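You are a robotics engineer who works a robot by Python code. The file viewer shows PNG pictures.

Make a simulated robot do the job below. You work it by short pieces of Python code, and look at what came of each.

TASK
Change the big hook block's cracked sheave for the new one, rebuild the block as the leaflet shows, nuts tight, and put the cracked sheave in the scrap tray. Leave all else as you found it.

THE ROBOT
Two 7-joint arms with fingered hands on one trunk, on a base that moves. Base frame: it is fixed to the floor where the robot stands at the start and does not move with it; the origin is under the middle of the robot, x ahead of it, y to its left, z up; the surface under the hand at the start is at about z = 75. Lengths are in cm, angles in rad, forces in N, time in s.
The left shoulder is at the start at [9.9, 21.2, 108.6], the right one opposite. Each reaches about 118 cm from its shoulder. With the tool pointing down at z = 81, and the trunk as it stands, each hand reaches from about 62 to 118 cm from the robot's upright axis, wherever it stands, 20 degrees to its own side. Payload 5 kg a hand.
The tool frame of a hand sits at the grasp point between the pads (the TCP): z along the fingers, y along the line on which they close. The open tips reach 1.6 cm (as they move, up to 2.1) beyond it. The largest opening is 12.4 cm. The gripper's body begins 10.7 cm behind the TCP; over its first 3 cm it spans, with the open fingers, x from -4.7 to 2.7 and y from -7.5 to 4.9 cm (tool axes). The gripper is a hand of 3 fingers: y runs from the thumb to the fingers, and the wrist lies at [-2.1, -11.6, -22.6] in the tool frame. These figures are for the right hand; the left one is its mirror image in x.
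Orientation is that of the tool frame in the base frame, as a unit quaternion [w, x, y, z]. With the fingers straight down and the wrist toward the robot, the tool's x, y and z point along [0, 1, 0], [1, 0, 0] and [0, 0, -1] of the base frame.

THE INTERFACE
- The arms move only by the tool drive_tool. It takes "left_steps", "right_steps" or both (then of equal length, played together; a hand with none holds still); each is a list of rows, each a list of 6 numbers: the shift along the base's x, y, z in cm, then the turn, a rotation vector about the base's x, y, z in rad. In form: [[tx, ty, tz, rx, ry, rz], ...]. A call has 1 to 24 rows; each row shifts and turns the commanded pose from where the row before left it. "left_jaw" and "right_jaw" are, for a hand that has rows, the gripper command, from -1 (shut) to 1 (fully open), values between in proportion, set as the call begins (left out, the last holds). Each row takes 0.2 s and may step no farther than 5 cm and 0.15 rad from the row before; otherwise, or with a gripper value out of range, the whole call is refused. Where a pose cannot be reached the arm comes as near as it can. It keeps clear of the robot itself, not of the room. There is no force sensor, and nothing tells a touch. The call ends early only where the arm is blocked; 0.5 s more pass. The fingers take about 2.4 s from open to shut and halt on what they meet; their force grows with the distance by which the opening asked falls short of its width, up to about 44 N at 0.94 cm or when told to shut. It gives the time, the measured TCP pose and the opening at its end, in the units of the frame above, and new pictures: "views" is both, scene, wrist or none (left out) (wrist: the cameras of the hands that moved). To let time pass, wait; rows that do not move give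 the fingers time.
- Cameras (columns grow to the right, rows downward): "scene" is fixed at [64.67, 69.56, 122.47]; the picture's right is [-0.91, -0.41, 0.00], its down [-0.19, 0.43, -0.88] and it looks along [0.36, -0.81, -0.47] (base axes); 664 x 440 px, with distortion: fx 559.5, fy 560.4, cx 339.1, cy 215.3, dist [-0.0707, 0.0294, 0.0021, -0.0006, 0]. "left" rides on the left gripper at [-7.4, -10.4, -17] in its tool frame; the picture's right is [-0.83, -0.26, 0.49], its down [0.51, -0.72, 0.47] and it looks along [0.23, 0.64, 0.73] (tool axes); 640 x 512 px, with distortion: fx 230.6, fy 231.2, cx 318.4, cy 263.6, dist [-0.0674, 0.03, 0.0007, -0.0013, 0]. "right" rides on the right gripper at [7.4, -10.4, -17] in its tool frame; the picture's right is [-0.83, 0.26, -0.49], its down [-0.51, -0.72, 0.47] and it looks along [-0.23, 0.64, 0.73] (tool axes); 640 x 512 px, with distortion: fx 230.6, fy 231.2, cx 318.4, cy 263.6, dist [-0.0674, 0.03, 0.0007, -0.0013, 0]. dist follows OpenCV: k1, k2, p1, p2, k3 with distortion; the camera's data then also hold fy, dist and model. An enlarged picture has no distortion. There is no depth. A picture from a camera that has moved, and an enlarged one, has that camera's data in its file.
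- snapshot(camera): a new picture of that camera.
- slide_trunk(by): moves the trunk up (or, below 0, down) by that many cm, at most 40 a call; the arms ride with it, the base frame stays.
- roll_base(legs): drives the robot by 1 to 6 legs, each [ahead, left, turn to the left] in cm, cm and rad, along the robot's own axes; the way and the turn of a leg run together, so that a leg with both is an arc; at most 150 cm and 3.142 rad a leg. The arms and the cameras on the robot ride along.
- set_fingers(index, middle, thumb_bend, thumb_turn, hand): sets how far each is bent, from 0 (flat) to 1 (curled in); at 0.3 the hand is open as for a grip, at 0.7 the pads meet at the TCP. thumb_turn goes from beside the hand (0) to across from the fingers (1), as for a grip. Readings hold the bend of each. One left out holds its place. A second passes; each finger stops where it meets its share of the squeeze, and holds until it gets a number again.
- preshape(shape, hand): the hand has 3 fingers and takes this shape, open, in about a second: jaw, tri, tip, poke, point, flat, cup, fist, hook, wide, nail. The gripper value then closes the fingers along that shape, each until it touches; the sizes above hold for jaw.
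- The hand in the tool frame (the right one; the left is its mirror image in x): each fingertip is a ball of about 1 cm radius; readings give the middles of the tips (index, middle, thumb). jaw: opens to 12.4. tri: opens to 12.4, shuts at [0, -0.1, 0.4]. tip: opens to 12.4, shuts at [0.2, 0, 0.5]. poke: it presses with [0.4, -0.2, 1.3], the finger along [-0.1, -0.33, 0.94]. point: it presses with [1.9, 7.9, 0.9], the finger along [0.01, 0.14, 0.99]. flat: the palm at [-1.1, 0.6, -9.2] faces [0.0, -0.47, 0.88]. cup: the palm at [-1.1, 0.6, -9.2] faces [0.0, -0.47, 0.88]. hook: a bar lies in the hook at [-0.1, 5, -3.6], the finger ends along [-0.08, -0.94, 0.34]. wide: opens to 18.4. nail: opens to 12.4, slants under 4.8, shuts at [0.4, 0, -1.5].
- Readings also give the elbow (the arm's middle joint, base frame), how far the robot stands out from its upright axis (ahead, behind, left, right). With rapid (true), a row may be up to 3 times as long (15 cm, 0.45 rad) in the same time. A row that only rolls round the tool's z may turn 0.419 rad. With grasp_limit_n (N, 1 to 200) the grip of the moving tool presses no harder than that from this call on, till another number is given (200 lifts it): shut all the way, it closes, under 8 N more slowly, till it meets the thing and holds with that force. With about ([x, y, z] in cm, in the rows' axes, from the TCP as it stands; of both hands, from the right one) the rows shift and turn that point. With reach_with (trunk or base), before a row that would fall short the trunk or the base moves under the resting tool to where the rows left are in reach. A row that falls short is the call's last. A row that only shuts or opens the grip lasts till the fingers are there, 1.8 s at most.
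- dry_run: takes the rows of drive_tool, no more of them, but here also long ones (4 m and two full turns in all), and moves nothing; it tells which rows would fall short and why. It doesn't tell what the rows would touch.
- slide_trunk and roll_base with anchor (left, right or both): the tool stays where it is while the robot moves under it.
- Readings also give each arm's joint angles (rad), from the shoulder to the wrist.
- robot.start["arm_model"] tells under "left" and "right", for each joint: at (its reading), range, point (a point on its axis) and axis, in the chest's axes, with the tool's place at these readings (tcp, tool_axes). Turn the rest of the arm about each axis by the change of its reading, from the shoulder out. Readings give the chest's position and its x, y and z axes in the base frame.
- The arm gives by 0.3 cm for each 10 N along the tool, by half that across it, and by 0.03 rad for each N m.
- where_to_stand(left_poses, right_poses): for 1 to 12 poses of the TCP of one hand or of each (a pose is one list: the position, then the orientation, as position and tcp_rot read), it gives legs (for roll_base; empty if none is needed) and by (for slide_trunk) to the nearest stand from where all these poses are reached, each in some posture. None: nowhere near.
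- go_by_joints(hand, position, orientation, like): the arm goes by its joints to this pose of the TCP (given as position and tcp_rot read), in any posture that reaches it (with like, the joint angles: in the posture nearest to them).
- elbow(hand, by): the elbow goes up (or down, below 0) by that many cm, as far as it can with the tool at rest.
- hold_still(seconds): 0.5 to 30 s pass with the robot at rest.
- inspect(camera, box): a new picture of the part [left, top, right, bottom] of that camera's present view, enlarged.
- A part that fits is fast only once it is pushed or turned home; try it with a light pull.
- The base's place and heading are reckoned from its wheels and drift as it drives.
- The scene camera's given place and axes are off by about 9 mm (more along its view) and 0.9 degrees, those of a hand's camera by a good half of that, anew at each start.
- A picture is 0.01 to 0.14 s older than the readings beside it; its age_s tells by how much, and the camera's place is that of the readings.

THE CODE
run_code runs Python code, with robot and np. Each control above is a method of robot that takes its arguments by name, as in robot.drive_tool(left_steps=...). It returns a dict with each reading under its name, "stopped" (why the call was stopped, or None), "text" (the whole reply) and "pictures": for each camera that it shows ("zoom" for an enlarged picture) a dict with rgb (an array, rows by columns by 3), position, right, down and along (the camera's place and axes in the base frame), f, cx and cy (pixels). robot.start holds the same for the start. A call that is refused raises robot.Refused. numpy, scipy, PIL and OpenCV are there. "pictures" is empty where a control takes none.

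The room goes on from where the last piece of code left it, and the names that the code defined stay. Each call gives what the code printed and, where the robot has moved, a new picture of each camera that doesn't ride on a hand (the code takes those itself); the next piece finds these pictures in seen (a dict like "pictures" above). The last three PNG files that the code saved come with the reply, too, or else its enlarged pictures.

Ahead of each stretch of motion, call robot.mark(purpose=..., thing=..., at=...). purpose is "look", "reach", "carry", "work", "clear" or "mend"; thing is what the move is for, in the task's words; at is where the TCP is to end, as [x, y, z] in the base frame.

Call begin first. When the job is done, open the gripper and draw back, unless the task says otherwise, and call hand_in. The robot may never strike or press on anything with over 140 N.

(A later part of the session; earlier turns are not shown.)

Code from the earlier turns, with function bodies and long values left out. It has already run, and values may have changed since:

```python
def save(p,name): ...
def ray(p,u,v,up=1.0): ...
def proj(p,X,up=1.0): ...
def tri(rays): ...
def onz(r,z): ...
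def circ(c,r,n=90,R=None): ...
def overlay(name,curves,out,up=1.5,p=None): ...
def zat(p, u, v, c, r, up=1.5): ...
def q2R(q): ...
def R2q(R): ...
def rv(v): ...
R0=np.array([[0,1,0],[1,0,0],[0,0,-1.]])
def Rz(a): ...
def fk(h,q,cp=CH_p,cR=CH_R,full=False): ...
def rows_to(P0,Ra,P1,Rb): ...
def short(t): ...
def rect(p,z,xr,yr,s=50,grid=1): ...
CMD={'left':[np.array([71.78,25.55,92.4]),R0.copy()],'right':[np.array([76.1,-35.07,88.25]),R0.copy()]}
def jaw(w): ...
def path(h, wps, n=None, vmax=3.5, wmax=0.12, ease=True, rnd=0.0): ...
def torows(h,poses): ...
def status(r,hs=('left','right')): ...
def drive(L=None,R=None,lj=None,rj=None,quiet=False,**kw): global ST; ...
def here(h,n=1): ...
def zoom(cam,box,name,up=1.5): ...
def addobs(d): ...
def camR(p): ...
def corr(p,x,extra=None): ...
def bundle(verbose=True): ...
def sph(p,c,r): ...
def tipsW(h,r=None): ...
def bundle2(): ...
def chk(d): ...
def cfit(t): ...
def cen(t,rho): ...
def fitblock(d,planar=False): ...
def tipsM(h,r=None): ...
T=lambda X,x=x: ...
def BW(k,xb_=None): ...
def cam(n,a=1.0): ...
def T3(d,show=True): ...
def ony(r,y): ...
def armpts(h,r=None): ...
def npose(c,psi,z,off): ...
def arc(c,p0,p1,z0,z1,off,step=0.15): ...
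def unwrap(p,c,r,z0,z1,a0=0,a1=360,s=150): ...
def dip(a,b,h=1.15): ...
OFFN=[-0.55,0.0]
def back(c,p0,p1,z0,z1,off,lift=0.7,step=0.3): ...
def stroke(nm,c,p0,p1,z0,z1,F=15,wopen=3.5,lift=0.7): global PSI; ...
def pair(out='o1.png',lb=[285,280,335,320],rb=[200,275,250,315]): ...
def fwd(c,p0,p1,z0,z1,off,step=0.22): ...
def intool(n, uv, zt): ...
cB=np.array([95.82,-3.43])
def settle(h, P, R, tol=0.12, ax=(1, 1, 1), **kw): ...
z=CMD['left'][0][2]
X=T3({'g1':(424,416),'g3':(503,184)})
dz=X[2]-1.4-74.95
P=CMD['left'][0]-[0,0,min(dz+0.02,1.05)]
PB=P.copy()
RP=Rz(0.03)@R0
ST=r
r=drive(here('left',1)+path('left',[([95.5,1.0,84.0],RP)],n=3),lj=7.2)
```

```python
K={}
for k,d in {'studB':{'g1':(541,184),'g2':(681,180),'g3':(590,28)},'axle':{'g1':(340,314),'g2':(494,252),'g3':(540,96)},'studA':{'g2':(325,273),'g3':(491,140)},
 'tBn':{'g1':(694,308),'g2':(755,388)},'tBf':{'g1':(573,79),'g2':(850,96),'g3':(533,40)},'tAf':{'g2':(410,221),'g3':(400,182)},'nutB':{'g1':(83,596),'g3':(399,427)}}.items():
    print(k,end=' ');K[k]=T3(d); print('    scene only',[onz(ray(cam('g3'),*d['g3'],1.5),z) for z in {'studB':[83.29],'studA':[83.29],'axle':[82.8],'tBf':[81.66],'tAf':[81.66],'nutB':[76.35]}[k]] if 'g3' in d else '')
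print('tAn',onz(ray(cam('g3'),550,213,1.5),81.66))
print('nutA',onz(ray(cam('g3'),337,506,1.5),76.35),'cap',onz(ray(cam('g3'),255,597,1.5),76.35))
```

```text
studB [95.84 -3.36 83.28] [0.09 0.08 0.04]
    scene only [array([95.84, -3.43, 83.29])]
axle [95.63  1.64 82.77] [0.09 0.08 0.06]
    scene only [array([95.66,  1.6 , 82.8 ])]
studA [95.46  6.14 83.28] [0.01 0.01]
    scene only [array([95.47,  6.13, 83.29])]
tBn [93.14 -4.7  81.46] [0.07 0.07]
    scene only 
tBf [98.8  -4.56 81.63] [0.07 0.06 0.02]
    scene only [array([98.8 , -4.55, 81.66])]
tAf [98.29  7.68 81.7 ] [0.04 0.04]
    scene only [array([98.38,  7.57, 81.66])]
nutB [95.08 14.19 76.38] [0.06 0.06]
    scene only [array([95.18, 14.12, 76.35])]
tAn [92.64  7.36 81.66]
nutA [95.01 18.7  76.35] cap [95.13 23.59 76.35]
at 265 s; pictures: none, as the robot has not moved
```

```python
RP=Rz(0.04)@R0; PP=np.array([95.62,1.22,81.9])
robot.mark(purpose='reach',thing='top plate',at=list(PP))
r=drive(path('left',[(PP,RP)],n=3))
robot.mark(purpose='carry',thing='top plate',at=list(PP+[0,0,3]))
r=drive(here('left',2),lj=5.0,grasp_limit_n=10)
zoom('right',[160,245,340,389],'g1')
r=drive(path('left',[(PP+[0,0,0.8],RP)],n=3))
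zoom('right',[160,245,340,389],'g2');zoom('scene',[280,180,400,260],'g3')
```

```text
left t 265.9 P [95.56  1.29 81.85] dP [-0.06  0.07 -0.05] dR [-4.  7. -3.] w 7.3 tips [[-0.9, 4.49, 0.55], [1.65, 4.42, 0.48], [0.08, -4.71, 0.47]]
left t 267.4 P [95.57  1.26 81.83] dP [-0.05  0.04 -0.07] dR [-4.  7. -3.] w 5.23 tips [[-0.82, 3.42, 0.54], [1.64, 3.45, 0.42], [-0.01, -3.83, 0.41]]
left t 268.4 P [95.54  1.21 82.64] dP [-0.08 -0.01 -0.06] dR [-4.  7. -3.] w 5.23 tips [[-0.82, 3.42, 0.54], [1.64, 3.45, 0.42], [-0.01, -3.83, 0.41]]
at 268 s; pictures: scene, g1.png, g2.png, g3.png
```

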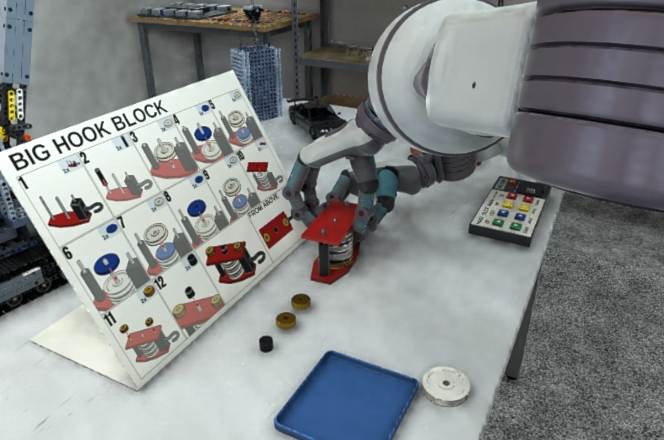

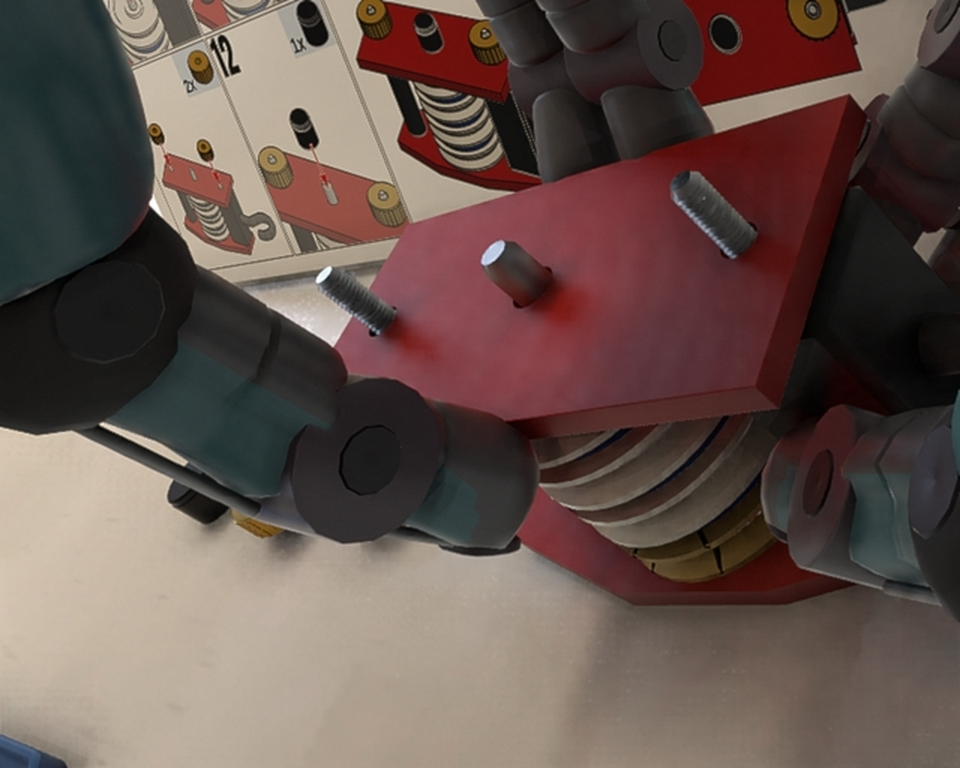

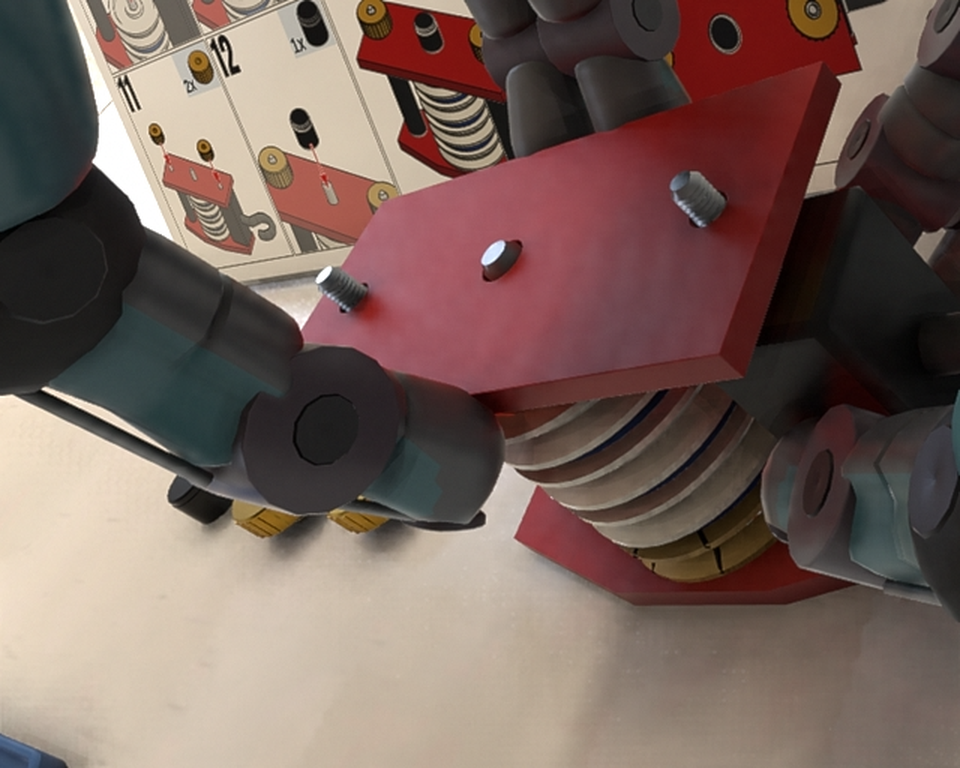

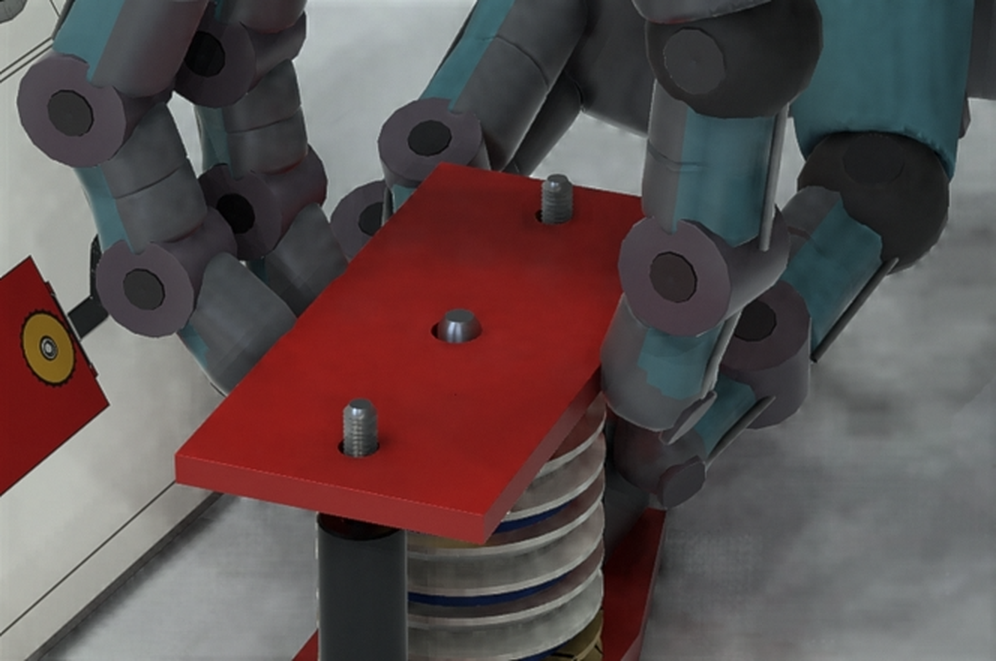

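```python
PQ=np.array([94.98,16.2,77.15])
robot.mark(purpose='carry',thing='top plate',at=list(PQ))
r=drive(path('left',[(PP+[0,0,3.9],RP),([95.2,15,85.5],RP),(PQ+[0,0,5],RP),(PQ+[0,0,0.7],RP)],n=16,rnd=0.45))
e=np.array(r['left_position'])-CMD['left'][0]
PQ=PQ-np.array([0,0,e[2]*0.8])
r=drive(path('left',[(PQ,RP)],n=3))
zoom('scene',[230,265,370,358],'g1'); zoom('left',[240,250,440,410],'plateL')
robot.mark(purpose='clear',thing='top plate',at=list(PQ+[0,0,6]))
r=drive(here('left',2),lj=7.0)
zoom('scene',[230,265,370,358],'g2')
```

```text
left t 272.0 P [95.08 16.35 77.77] dP [ 0.1   0.15 -0.08] dR [-4.  7. -3.] w 5.23 tips [[-0.82, 3.42, 0.54], [1.64, 3.45, 0.42], [-0.01, -3.83, 0.41]]
left t 273.0 P [95.12 16.21 77.1 ] dP [ 0.14  0.01 -0.11] dR [-3.  6. -3.] w 5.24 tips [[-0.82, 3.42, 0.54], [1.64, 3.45, 0.42], [-0.01, -3.83, 0.41]]
left t 274.5 P [95.08 16.22 77.12] dP [ 0.1   0.02 -0.09] dR [-4.  7. -3.] w 6.84 tips [[-0.87, 4.37, 0.57], [1.65, 4.51, 0.5], [0.04, -4.63, 0.44]]
at 275 s; pictures: scene, g1.png, plateL.png, g2.png
```

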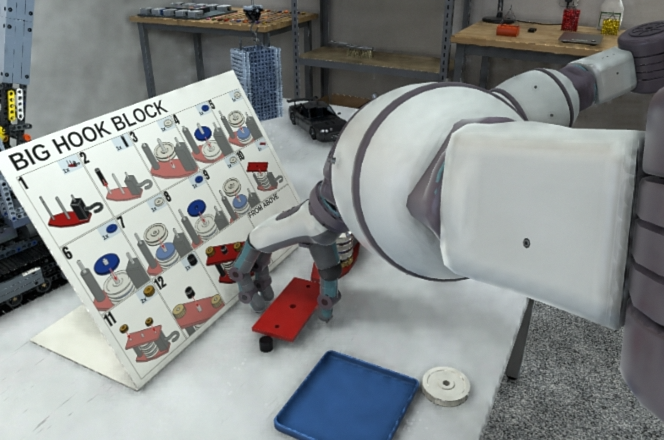

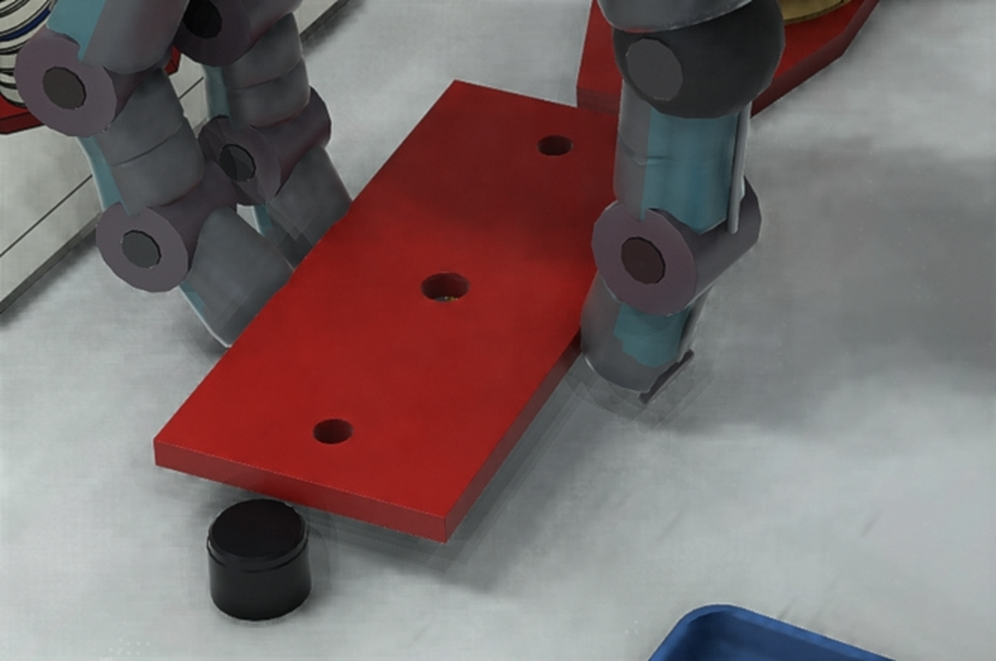

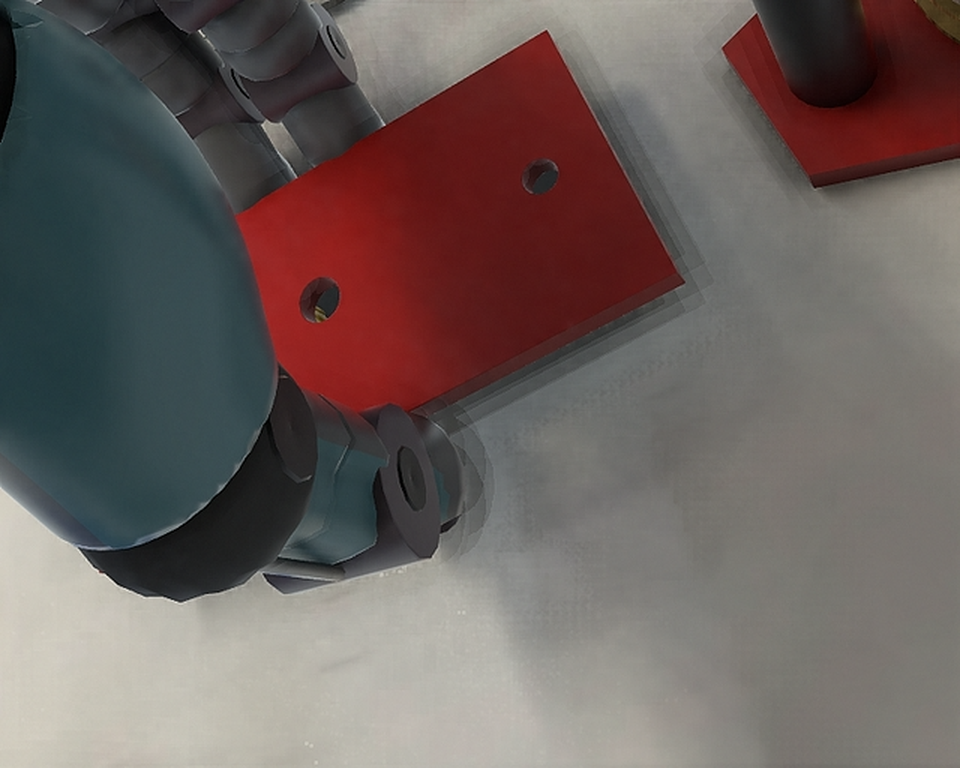

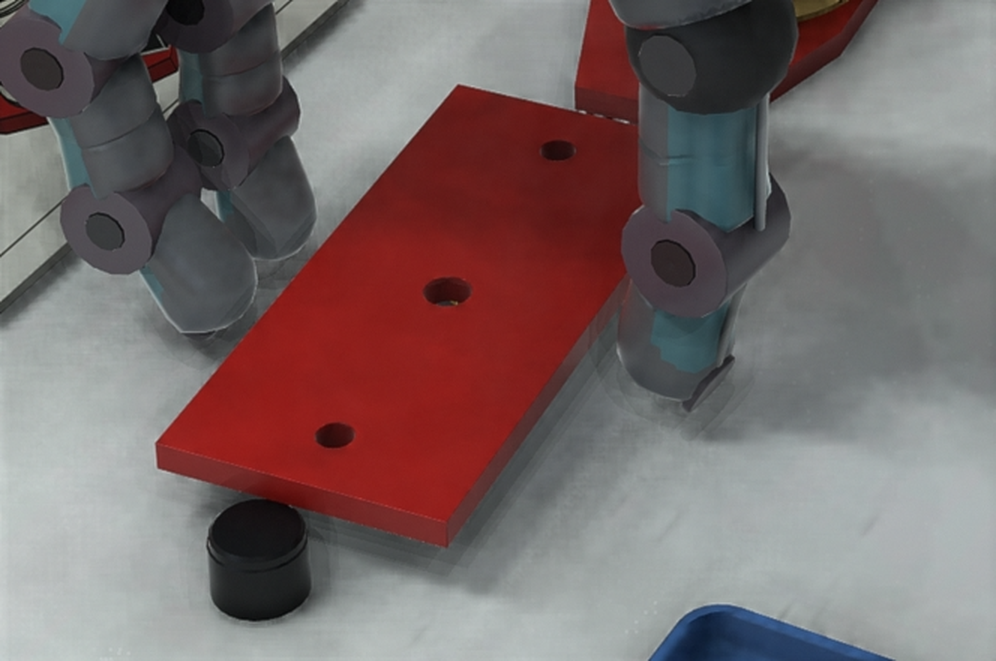

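```python
print('nail',ony(ray(cam('g1'),643,402,1.5),16.5))
PS=np.array([95.4,1.2,78.52])
robot.mark(purpose='reach',thing='three good sheaves with their spacers',at=list(PS))
r=drive(path('left',[(PQ+[0,0,8.5],RP),([95.4,1.2,86.2],RP),([95.4,1.2,83.0],RP)],n=12,rnd=0.6))
zoom('left',[240,250,440,410],'g1');zoom('right',[160,245,340,389],'g2');zoom('scene',[290,205,390,285],'g3')
```

```text
nail [91.05 16.5  75.37]
left t 277.4 P [95.46  1.23 82.84] dP [ 0.06  0.03 -0.16] dR [-3.  8. -3.] w 6.85 tips [[-0.87, 4.37, 0.57], [1.65, 4.51, 0.5], [0.04, -4.63, 0.44]]
at 277 s; pictures: scene, g1.png, g2.png, g3.png
```

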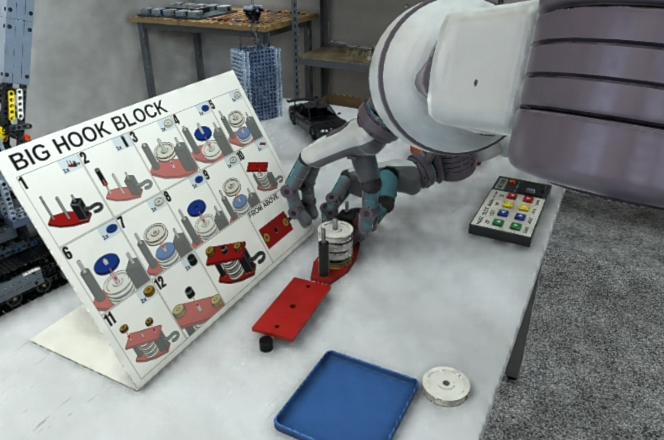

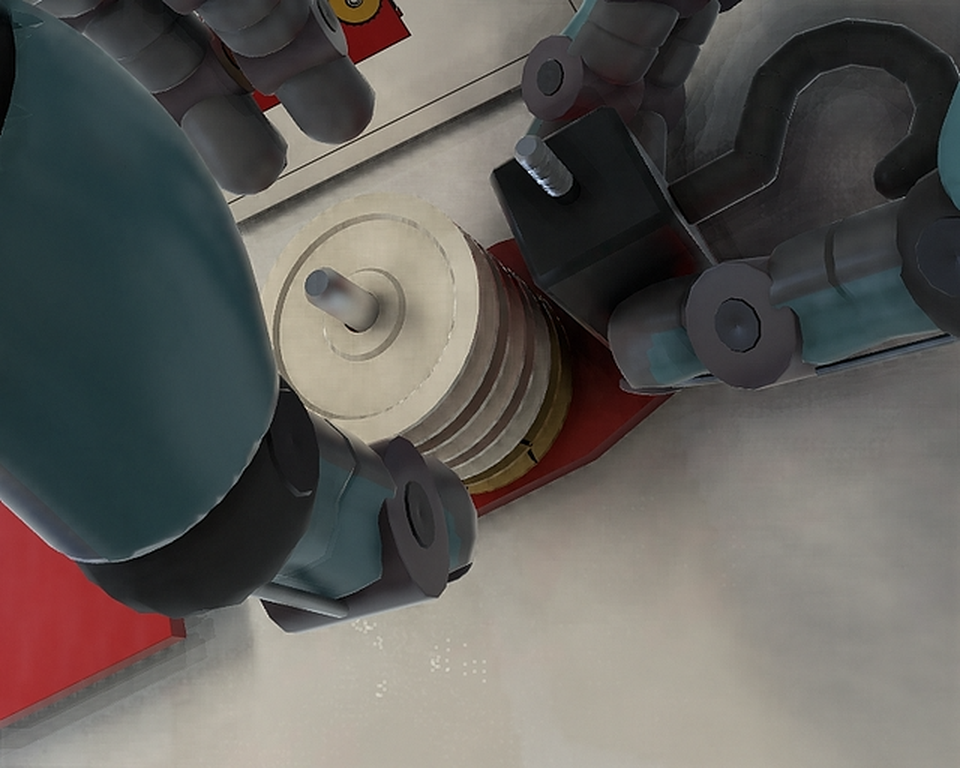

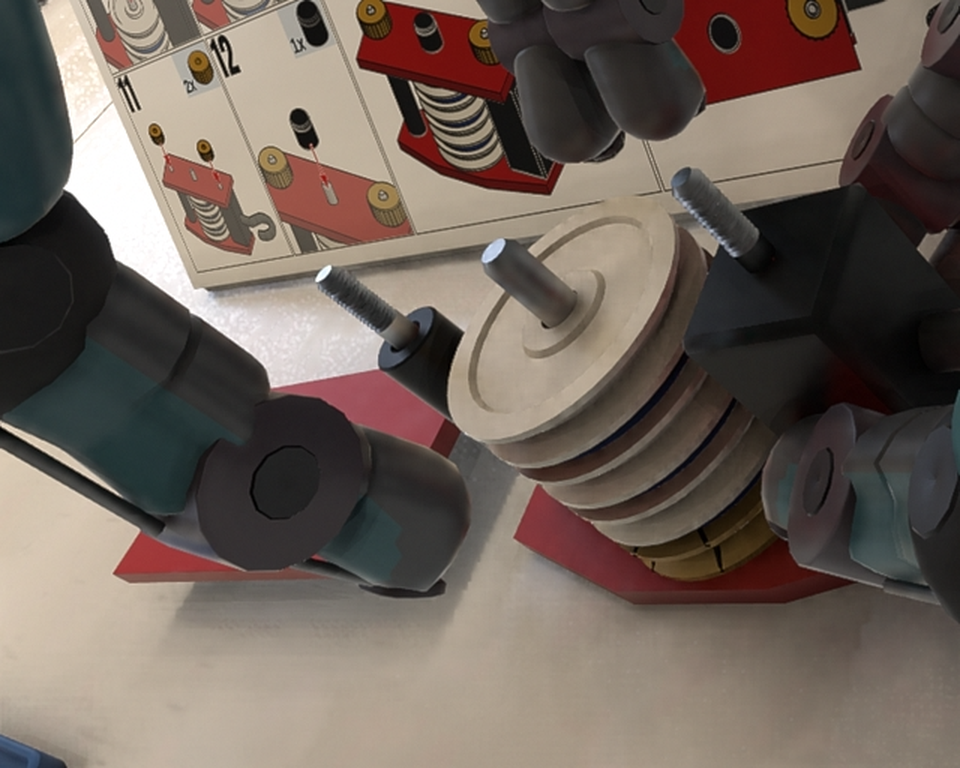

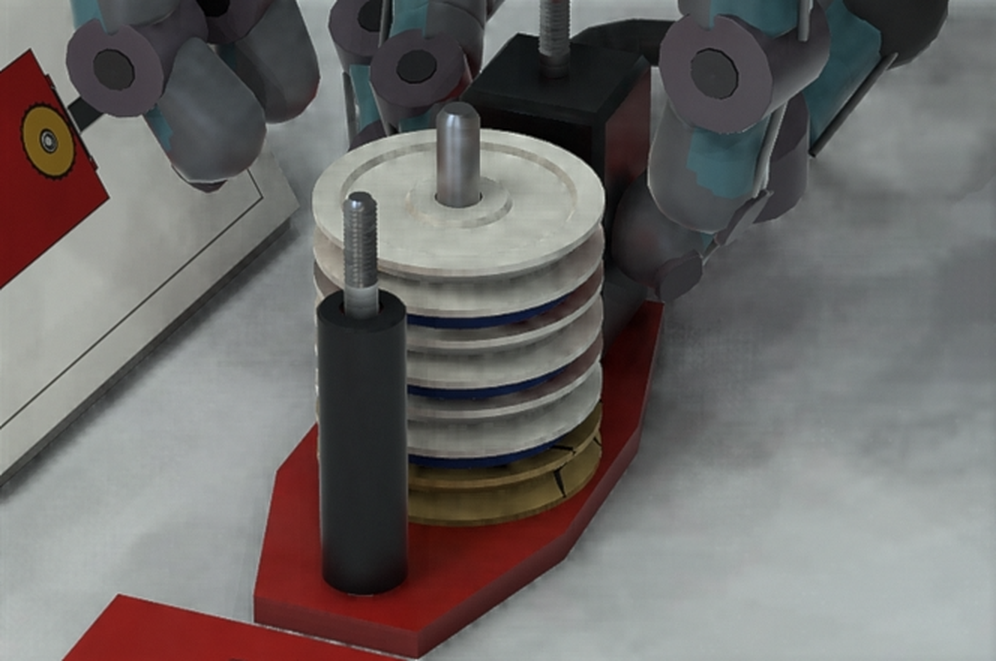

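```python
PS=np.array([95.36,1.2,78.7])
r=drive(path('left',[(PS,RP)],n=4))
robot.mark(purpose='carry',thing='three good sheaves with their spacers',at=list(PS+[0,0,8]))
r=drive(here('left',2),lj=4.5,grasp_limit_n=12)
zoom('scene',[290,205,390,285],'g1')
r=drive(path('left',[(PS+[0,0,1.2],RP)],n=4))
zoom('right',[190,265,350,393],'g2');zoom('scene',[290,205,390,285],'g3')
```

```text
left t 278.7 P [95.44  1.28 78.53] dP [ 0.08  0.08 -0.17] dR [-4.  7. -3.] w 6.85 tips [[-0.87, 4.37, 0.57], [1.65, 4.51, 0.5], [0.04, -4.63, 0.44]]
left t 280.4 P [95.47  1.3  78.79] dP [0.11 0.1  0.09] dR [-4.  7. -3.] w 4.53 tips [[-0.94, 3.1, 0.5], [1.57, 3.23, 0.53], [0.02, -3.41, 0.27]]
left t 281.7 P [95.52  1.18 79.82] dP [ 0.16 -0.02 -0.08] dR [-4.  7. -3.] w 4.38 tips [[-0.91, 2.88, 0.46], [1.49, 3.16, 0.43], [-0.07, -3.15, 0.28]]
at 282 s; pictures: scene, g1.png, g2.png, g3.png
```

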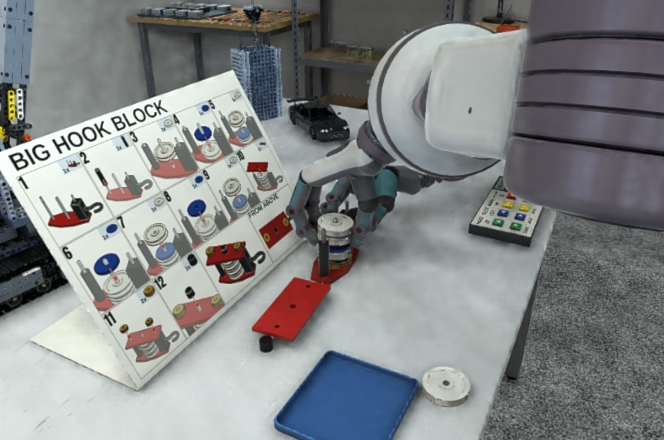

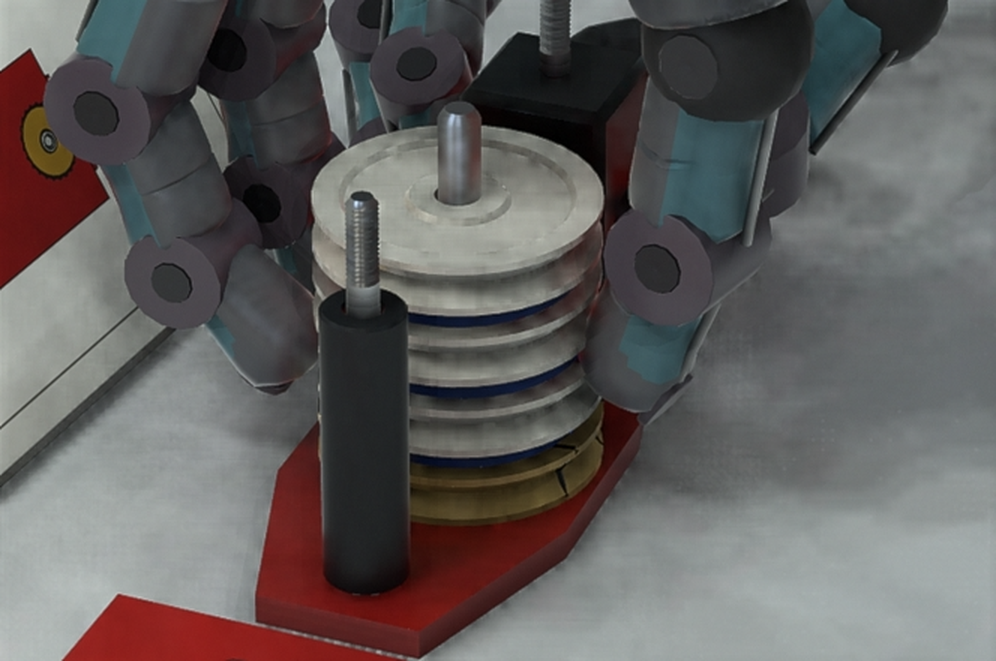

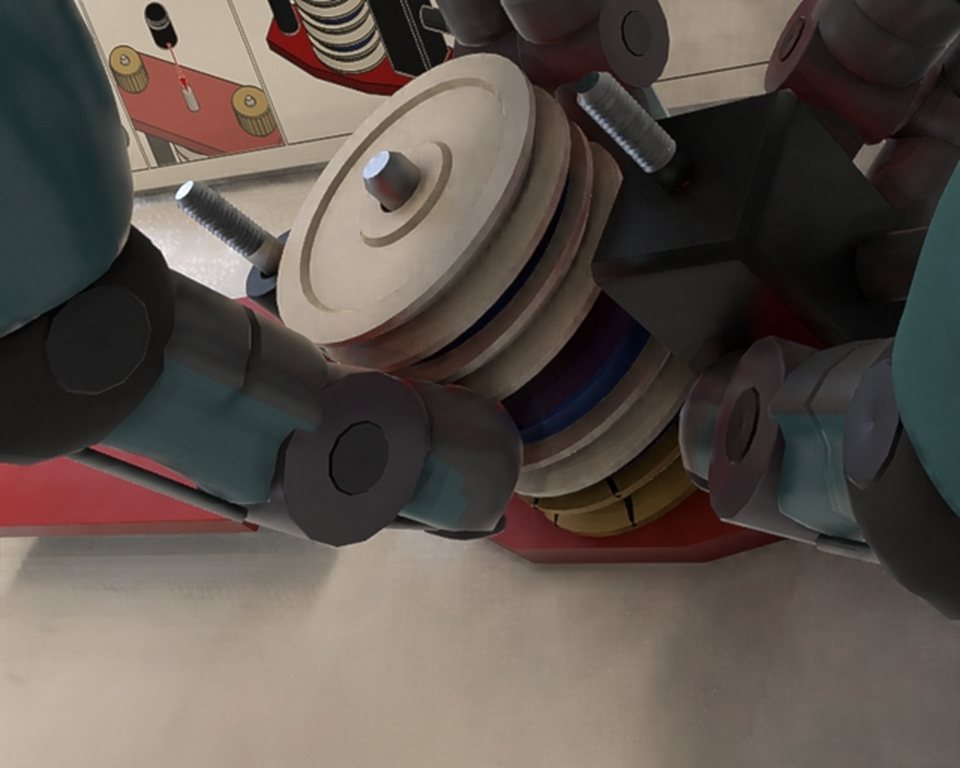

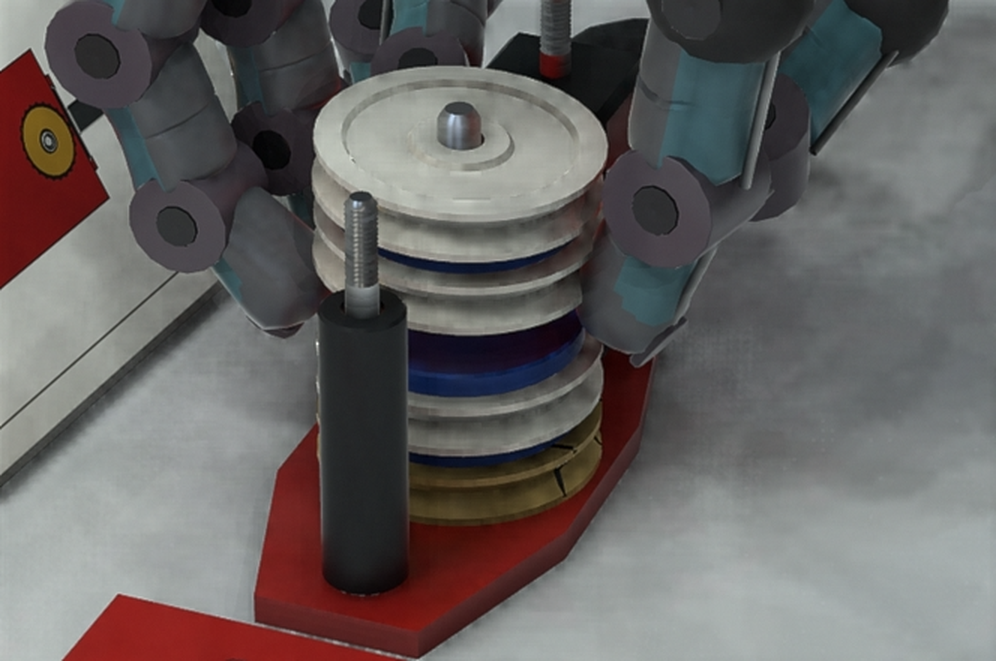

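```python
robot.mark(purpose='mend',thing='three good sheaves with their spacers',at=[95.36,1.2,78.0])
r=drive(path('left',[(PS,RP)],n=3))
PS=np.array([95.36,1.2,78.0])
r=drive(here('left',1)+path('left',[(PS,RP)],n=2),lj=6.2)
robot.mark(purpose='carry',thing='three good sheaves with their spacers',at=list(PS+[0,0,8]))
r=drive(here('left',2),lj=4.5,grasp_limit_n=12)
zoom('scene',[290,205,390,285],'g1')
r=drive(path('left',[(PS+[0,0,1.2],RP)],n=4))
zoom('right',[190,265,350,393],'g2');zoom('scene',[290,205,390,285],'g3')
```

```text
left t 282.7 P [95.47  1.13 78.9 ] dP [ 0.11 -0.07  0.2 ] dR [-4.  1. -3.] w 4.43 tips [[-0.91, 2.96, 0.44], [1.49, 3.16, 0.43], [0.01, -3.26, 0.38]]
left t 284.8 P [95.45  1.14 77.89] dP [ 0.09 -0.06 -0.11] dR [-4.  7. -3.] w 6.22 tips [[-0.92, 3.96, 0.47], [1.49, 4.14, 0.51], [-0.04, -4.23, 0.45]]
left t 286.3 P [95.46  1.14 77.89] dP [ 0.1  -0.06 -0.11] dR [-4.  7. -3.] w 4.5 tips [[-0.97, 3.2, 0.48], [1.62, 3.25, 0.51], [-0.04, -3.37, 0.35]]
left t 287.4 P [95.38  1.11 79.03] dP [ 0.02 -0.09 -0.17] dR [-4.  7. -3.] w 4.41 tips [[-0.97, 3.2, 0.48], [1.62, 3.25, 0.51], [0.16, -3.6, 0.35]]
at 287 s; pictures: scene, g1.png, g2.png, g3.png
```

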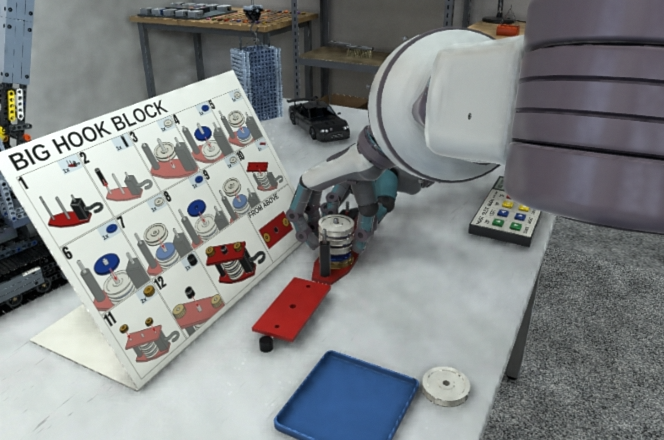

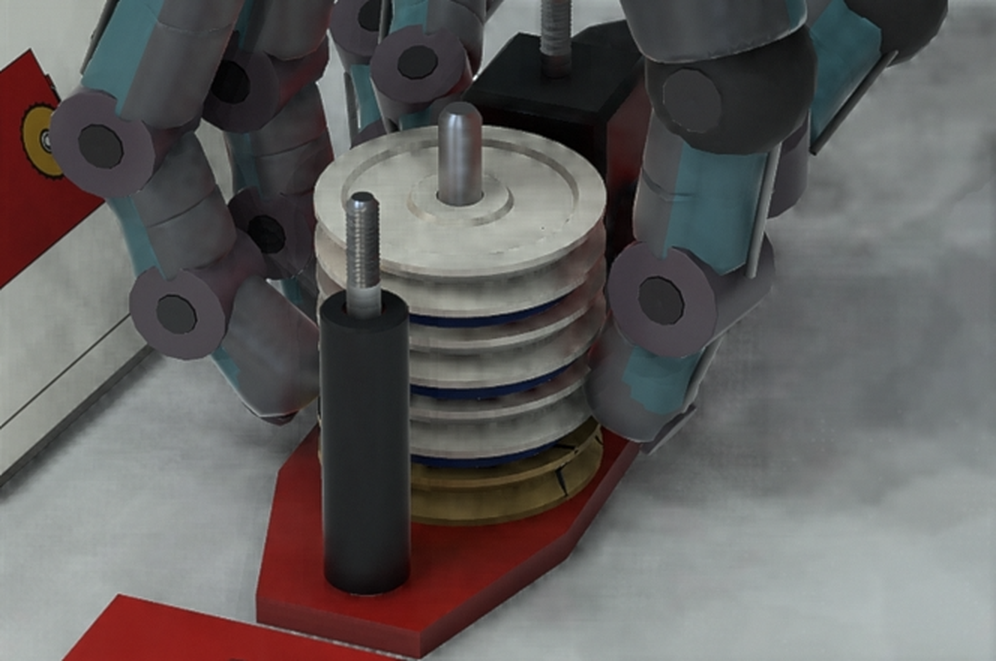

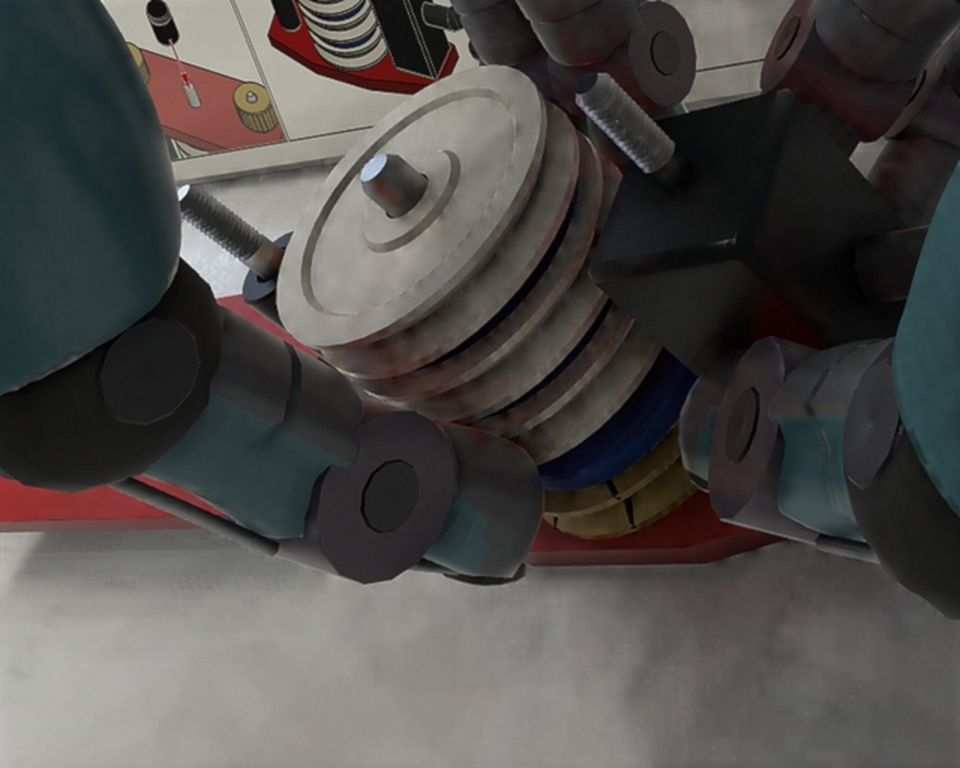

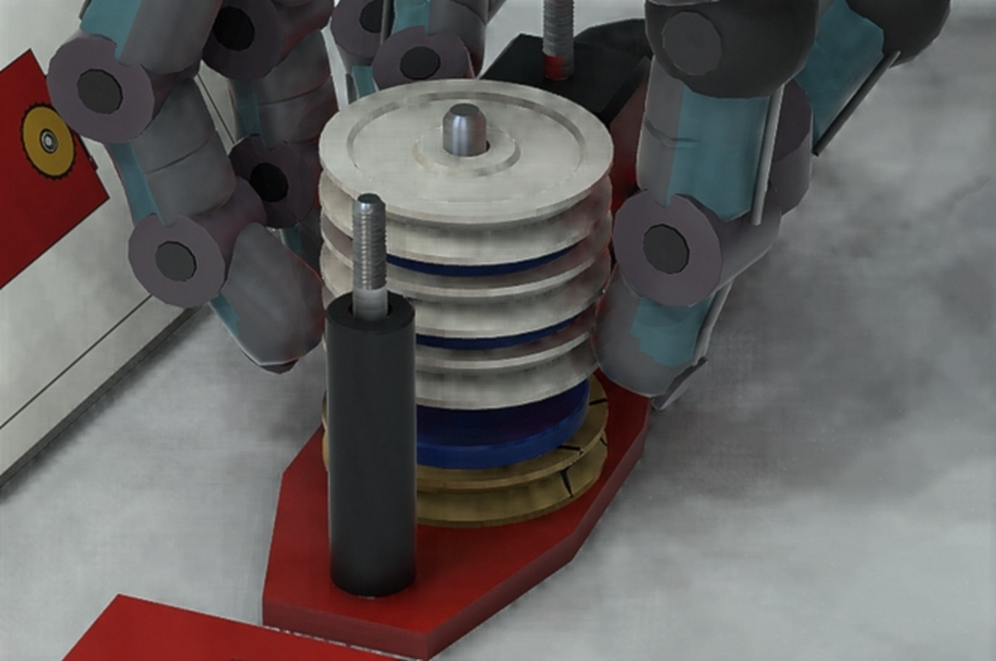

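```python
zoom('scene',[262,385,342,438],'g1'); zoom('scene',[262,340,432,440],'g2')
```

```text
at 287 s; pictures: g1.png, g2.png
```

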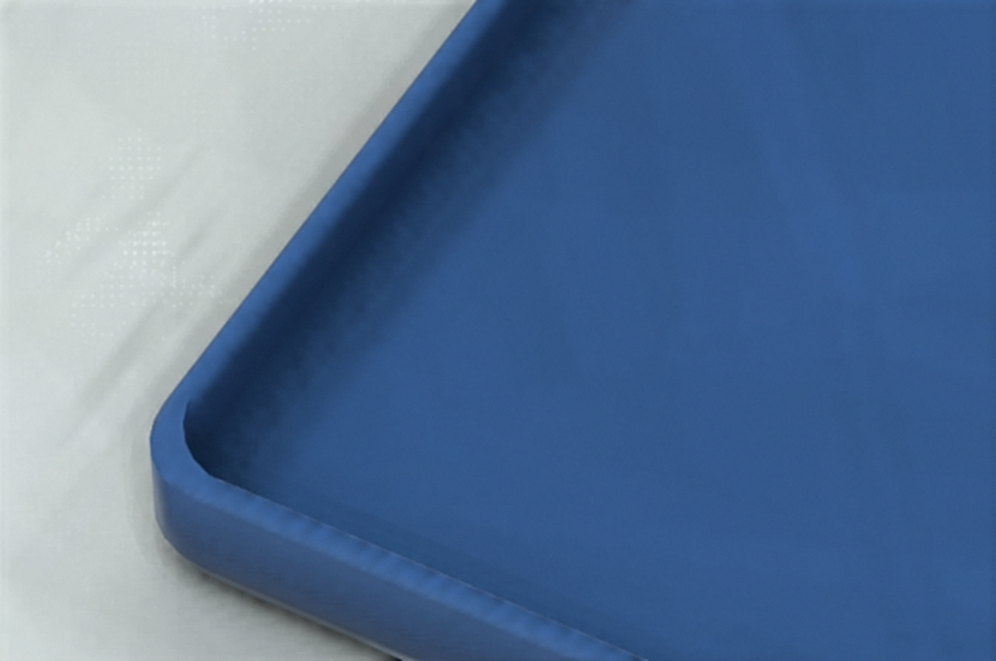

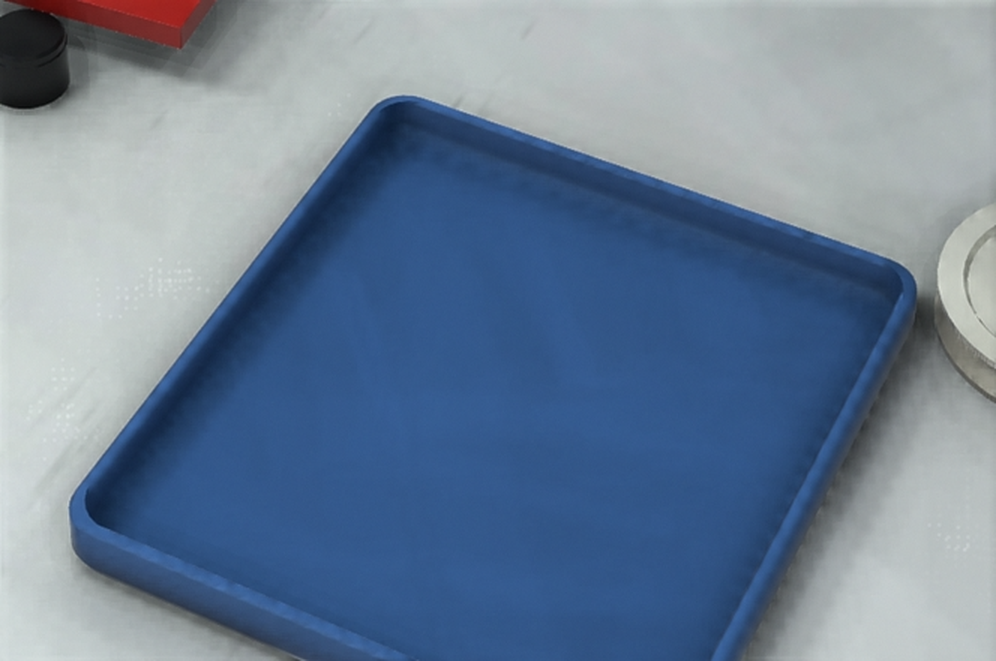

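```python
T3({'g2':(400,100),'c3':(472,90)});T3({'g2':(905,277),'c3':(616,417)})
for z in (76.1,76.3):
    a=[onz(ray(cam('g1'),*q,1.5),z)[:2] for q in [(492,0),(205,370),(230,497),(610,655),(170,455)]]
    M=np.stack([a[1]-a[0],-(a[3]-a[2])],1); t=np.linalg.solve(M,a[2]-a[0]); cor=a[0]+t[0]*(a[1]-a[0])
    print(z,'corner',cor,'dirs',np.degrees(np.arctan2(*(a[0]-a[1])[::-1])),np.degrees(np.arctan2(*(a[3]-a[2])[::-1])),a[4])
print(onz(ray(cam('g1'),300,622,1.5),74.97),onz(ray(cam('g1'),300,537,1.5),76.2))
RT=Rz(0.73)@R0
rows=rows_to(CMD['left'][0],RP,[95.4,1.2,86.5],RP)+rows_to([95.4,1.2,86.5],RP,[87.3,33,84],RT)+[[0,0,-7,0,0,0]]
print(robot.dry_run(left_steps=rows)['text'])
```

```text
[87.01 21.88 76.  ] [0.05 0.05]
[75.74 22.33 75.84] [0.09 0.09]
76.1 corner [87.89 34.47] dirs -92.7183165672544 177.77708995769018 [87.64 34.32]
76.3 corner [87.78 34.62] dirs -92.71831656725442 177.77708995769018 [87.54 34.48]
[86.29 34.58 74.97] [86.15 34.71 76.2 ]
every row is in reach
left fingertips at the last pose, as now bent (base frame): [[90.3, 34.4, 76.5], [88.7, 36.4, 76.5], [84.7, 30.7, 76.6]]
at 287 s; pictures: scene
```

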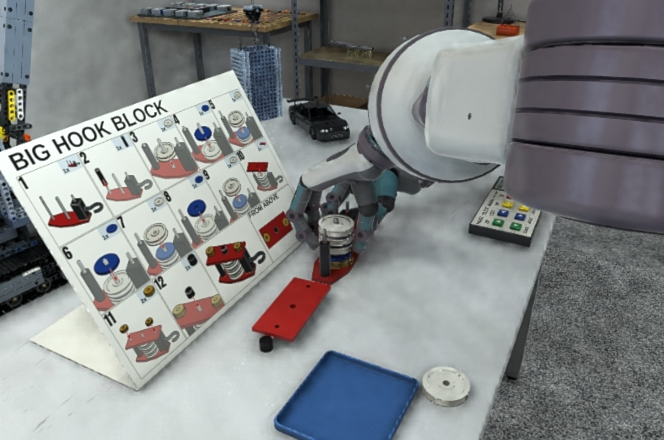

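```python
def smooth(h,wps,n,rnd=0.5):
    # as path, but easing fully in and out
    dense=path(h,wps,n=400,ease=False,rnd=rnd); t=np.arange(1,n+1)/n; u=0.35*t+0.65*(0.5-0.5*np.cos(np.pi*t))
    return [dense[max(0,int(round(x*400))-1)] for x in u]
PS1=np.array([95.47,1.22,79.6])
r=drive(path('left',[(PS1,RP),(PS1+[0,0,5.6],RP)],n=14))
zoom('scene',[285,170,405,280],'g1'); zoom('left',[250,240,420,376],'stackL0')
CT=np.array([87.0,33.63]); RT=Rz(0.74)@R0
PT=np.array([*CT,78.6])-RT@np.array([0.4,0.2,0])
robot.mark(purpose='carry',thing='three good sheaves with their spacers',at=list(PT-[0,0,1.5]))
r=drive(smooth('left',[(PS1+[0,0,7.2],RP),([92,14,86.6],Rz(0.3)@R0),(PT+[0,0,3],RT),(PT,RT)],22))
zoom('scene',[235,345,365,440],'g3'); zoom('left',[250,240,420,376],'g2')
```

```text
left t 290.6 P [95.56  1.25 85.34] dP [0.09 0.03 0.14] dR [-4.  7. -3.] w 4.4 tips [[-0.97, 3.2, 0.48], [1.62, 3.25, 0.51], [0.16, -3.6, 0.35]]
left t 295.3 P [87.21 33.23 78.48] dP [ 0.09  0.03 -0.12] dR [-3.  3. -1.] w 4.4 tips [[-0.97, 3.2, 0.48], [1.62, 3.25, 0.51], [0.16, -3.6, 0.35]]
at 295 s; pictures: scene, stackL0.png, g3.png, g2.png
```

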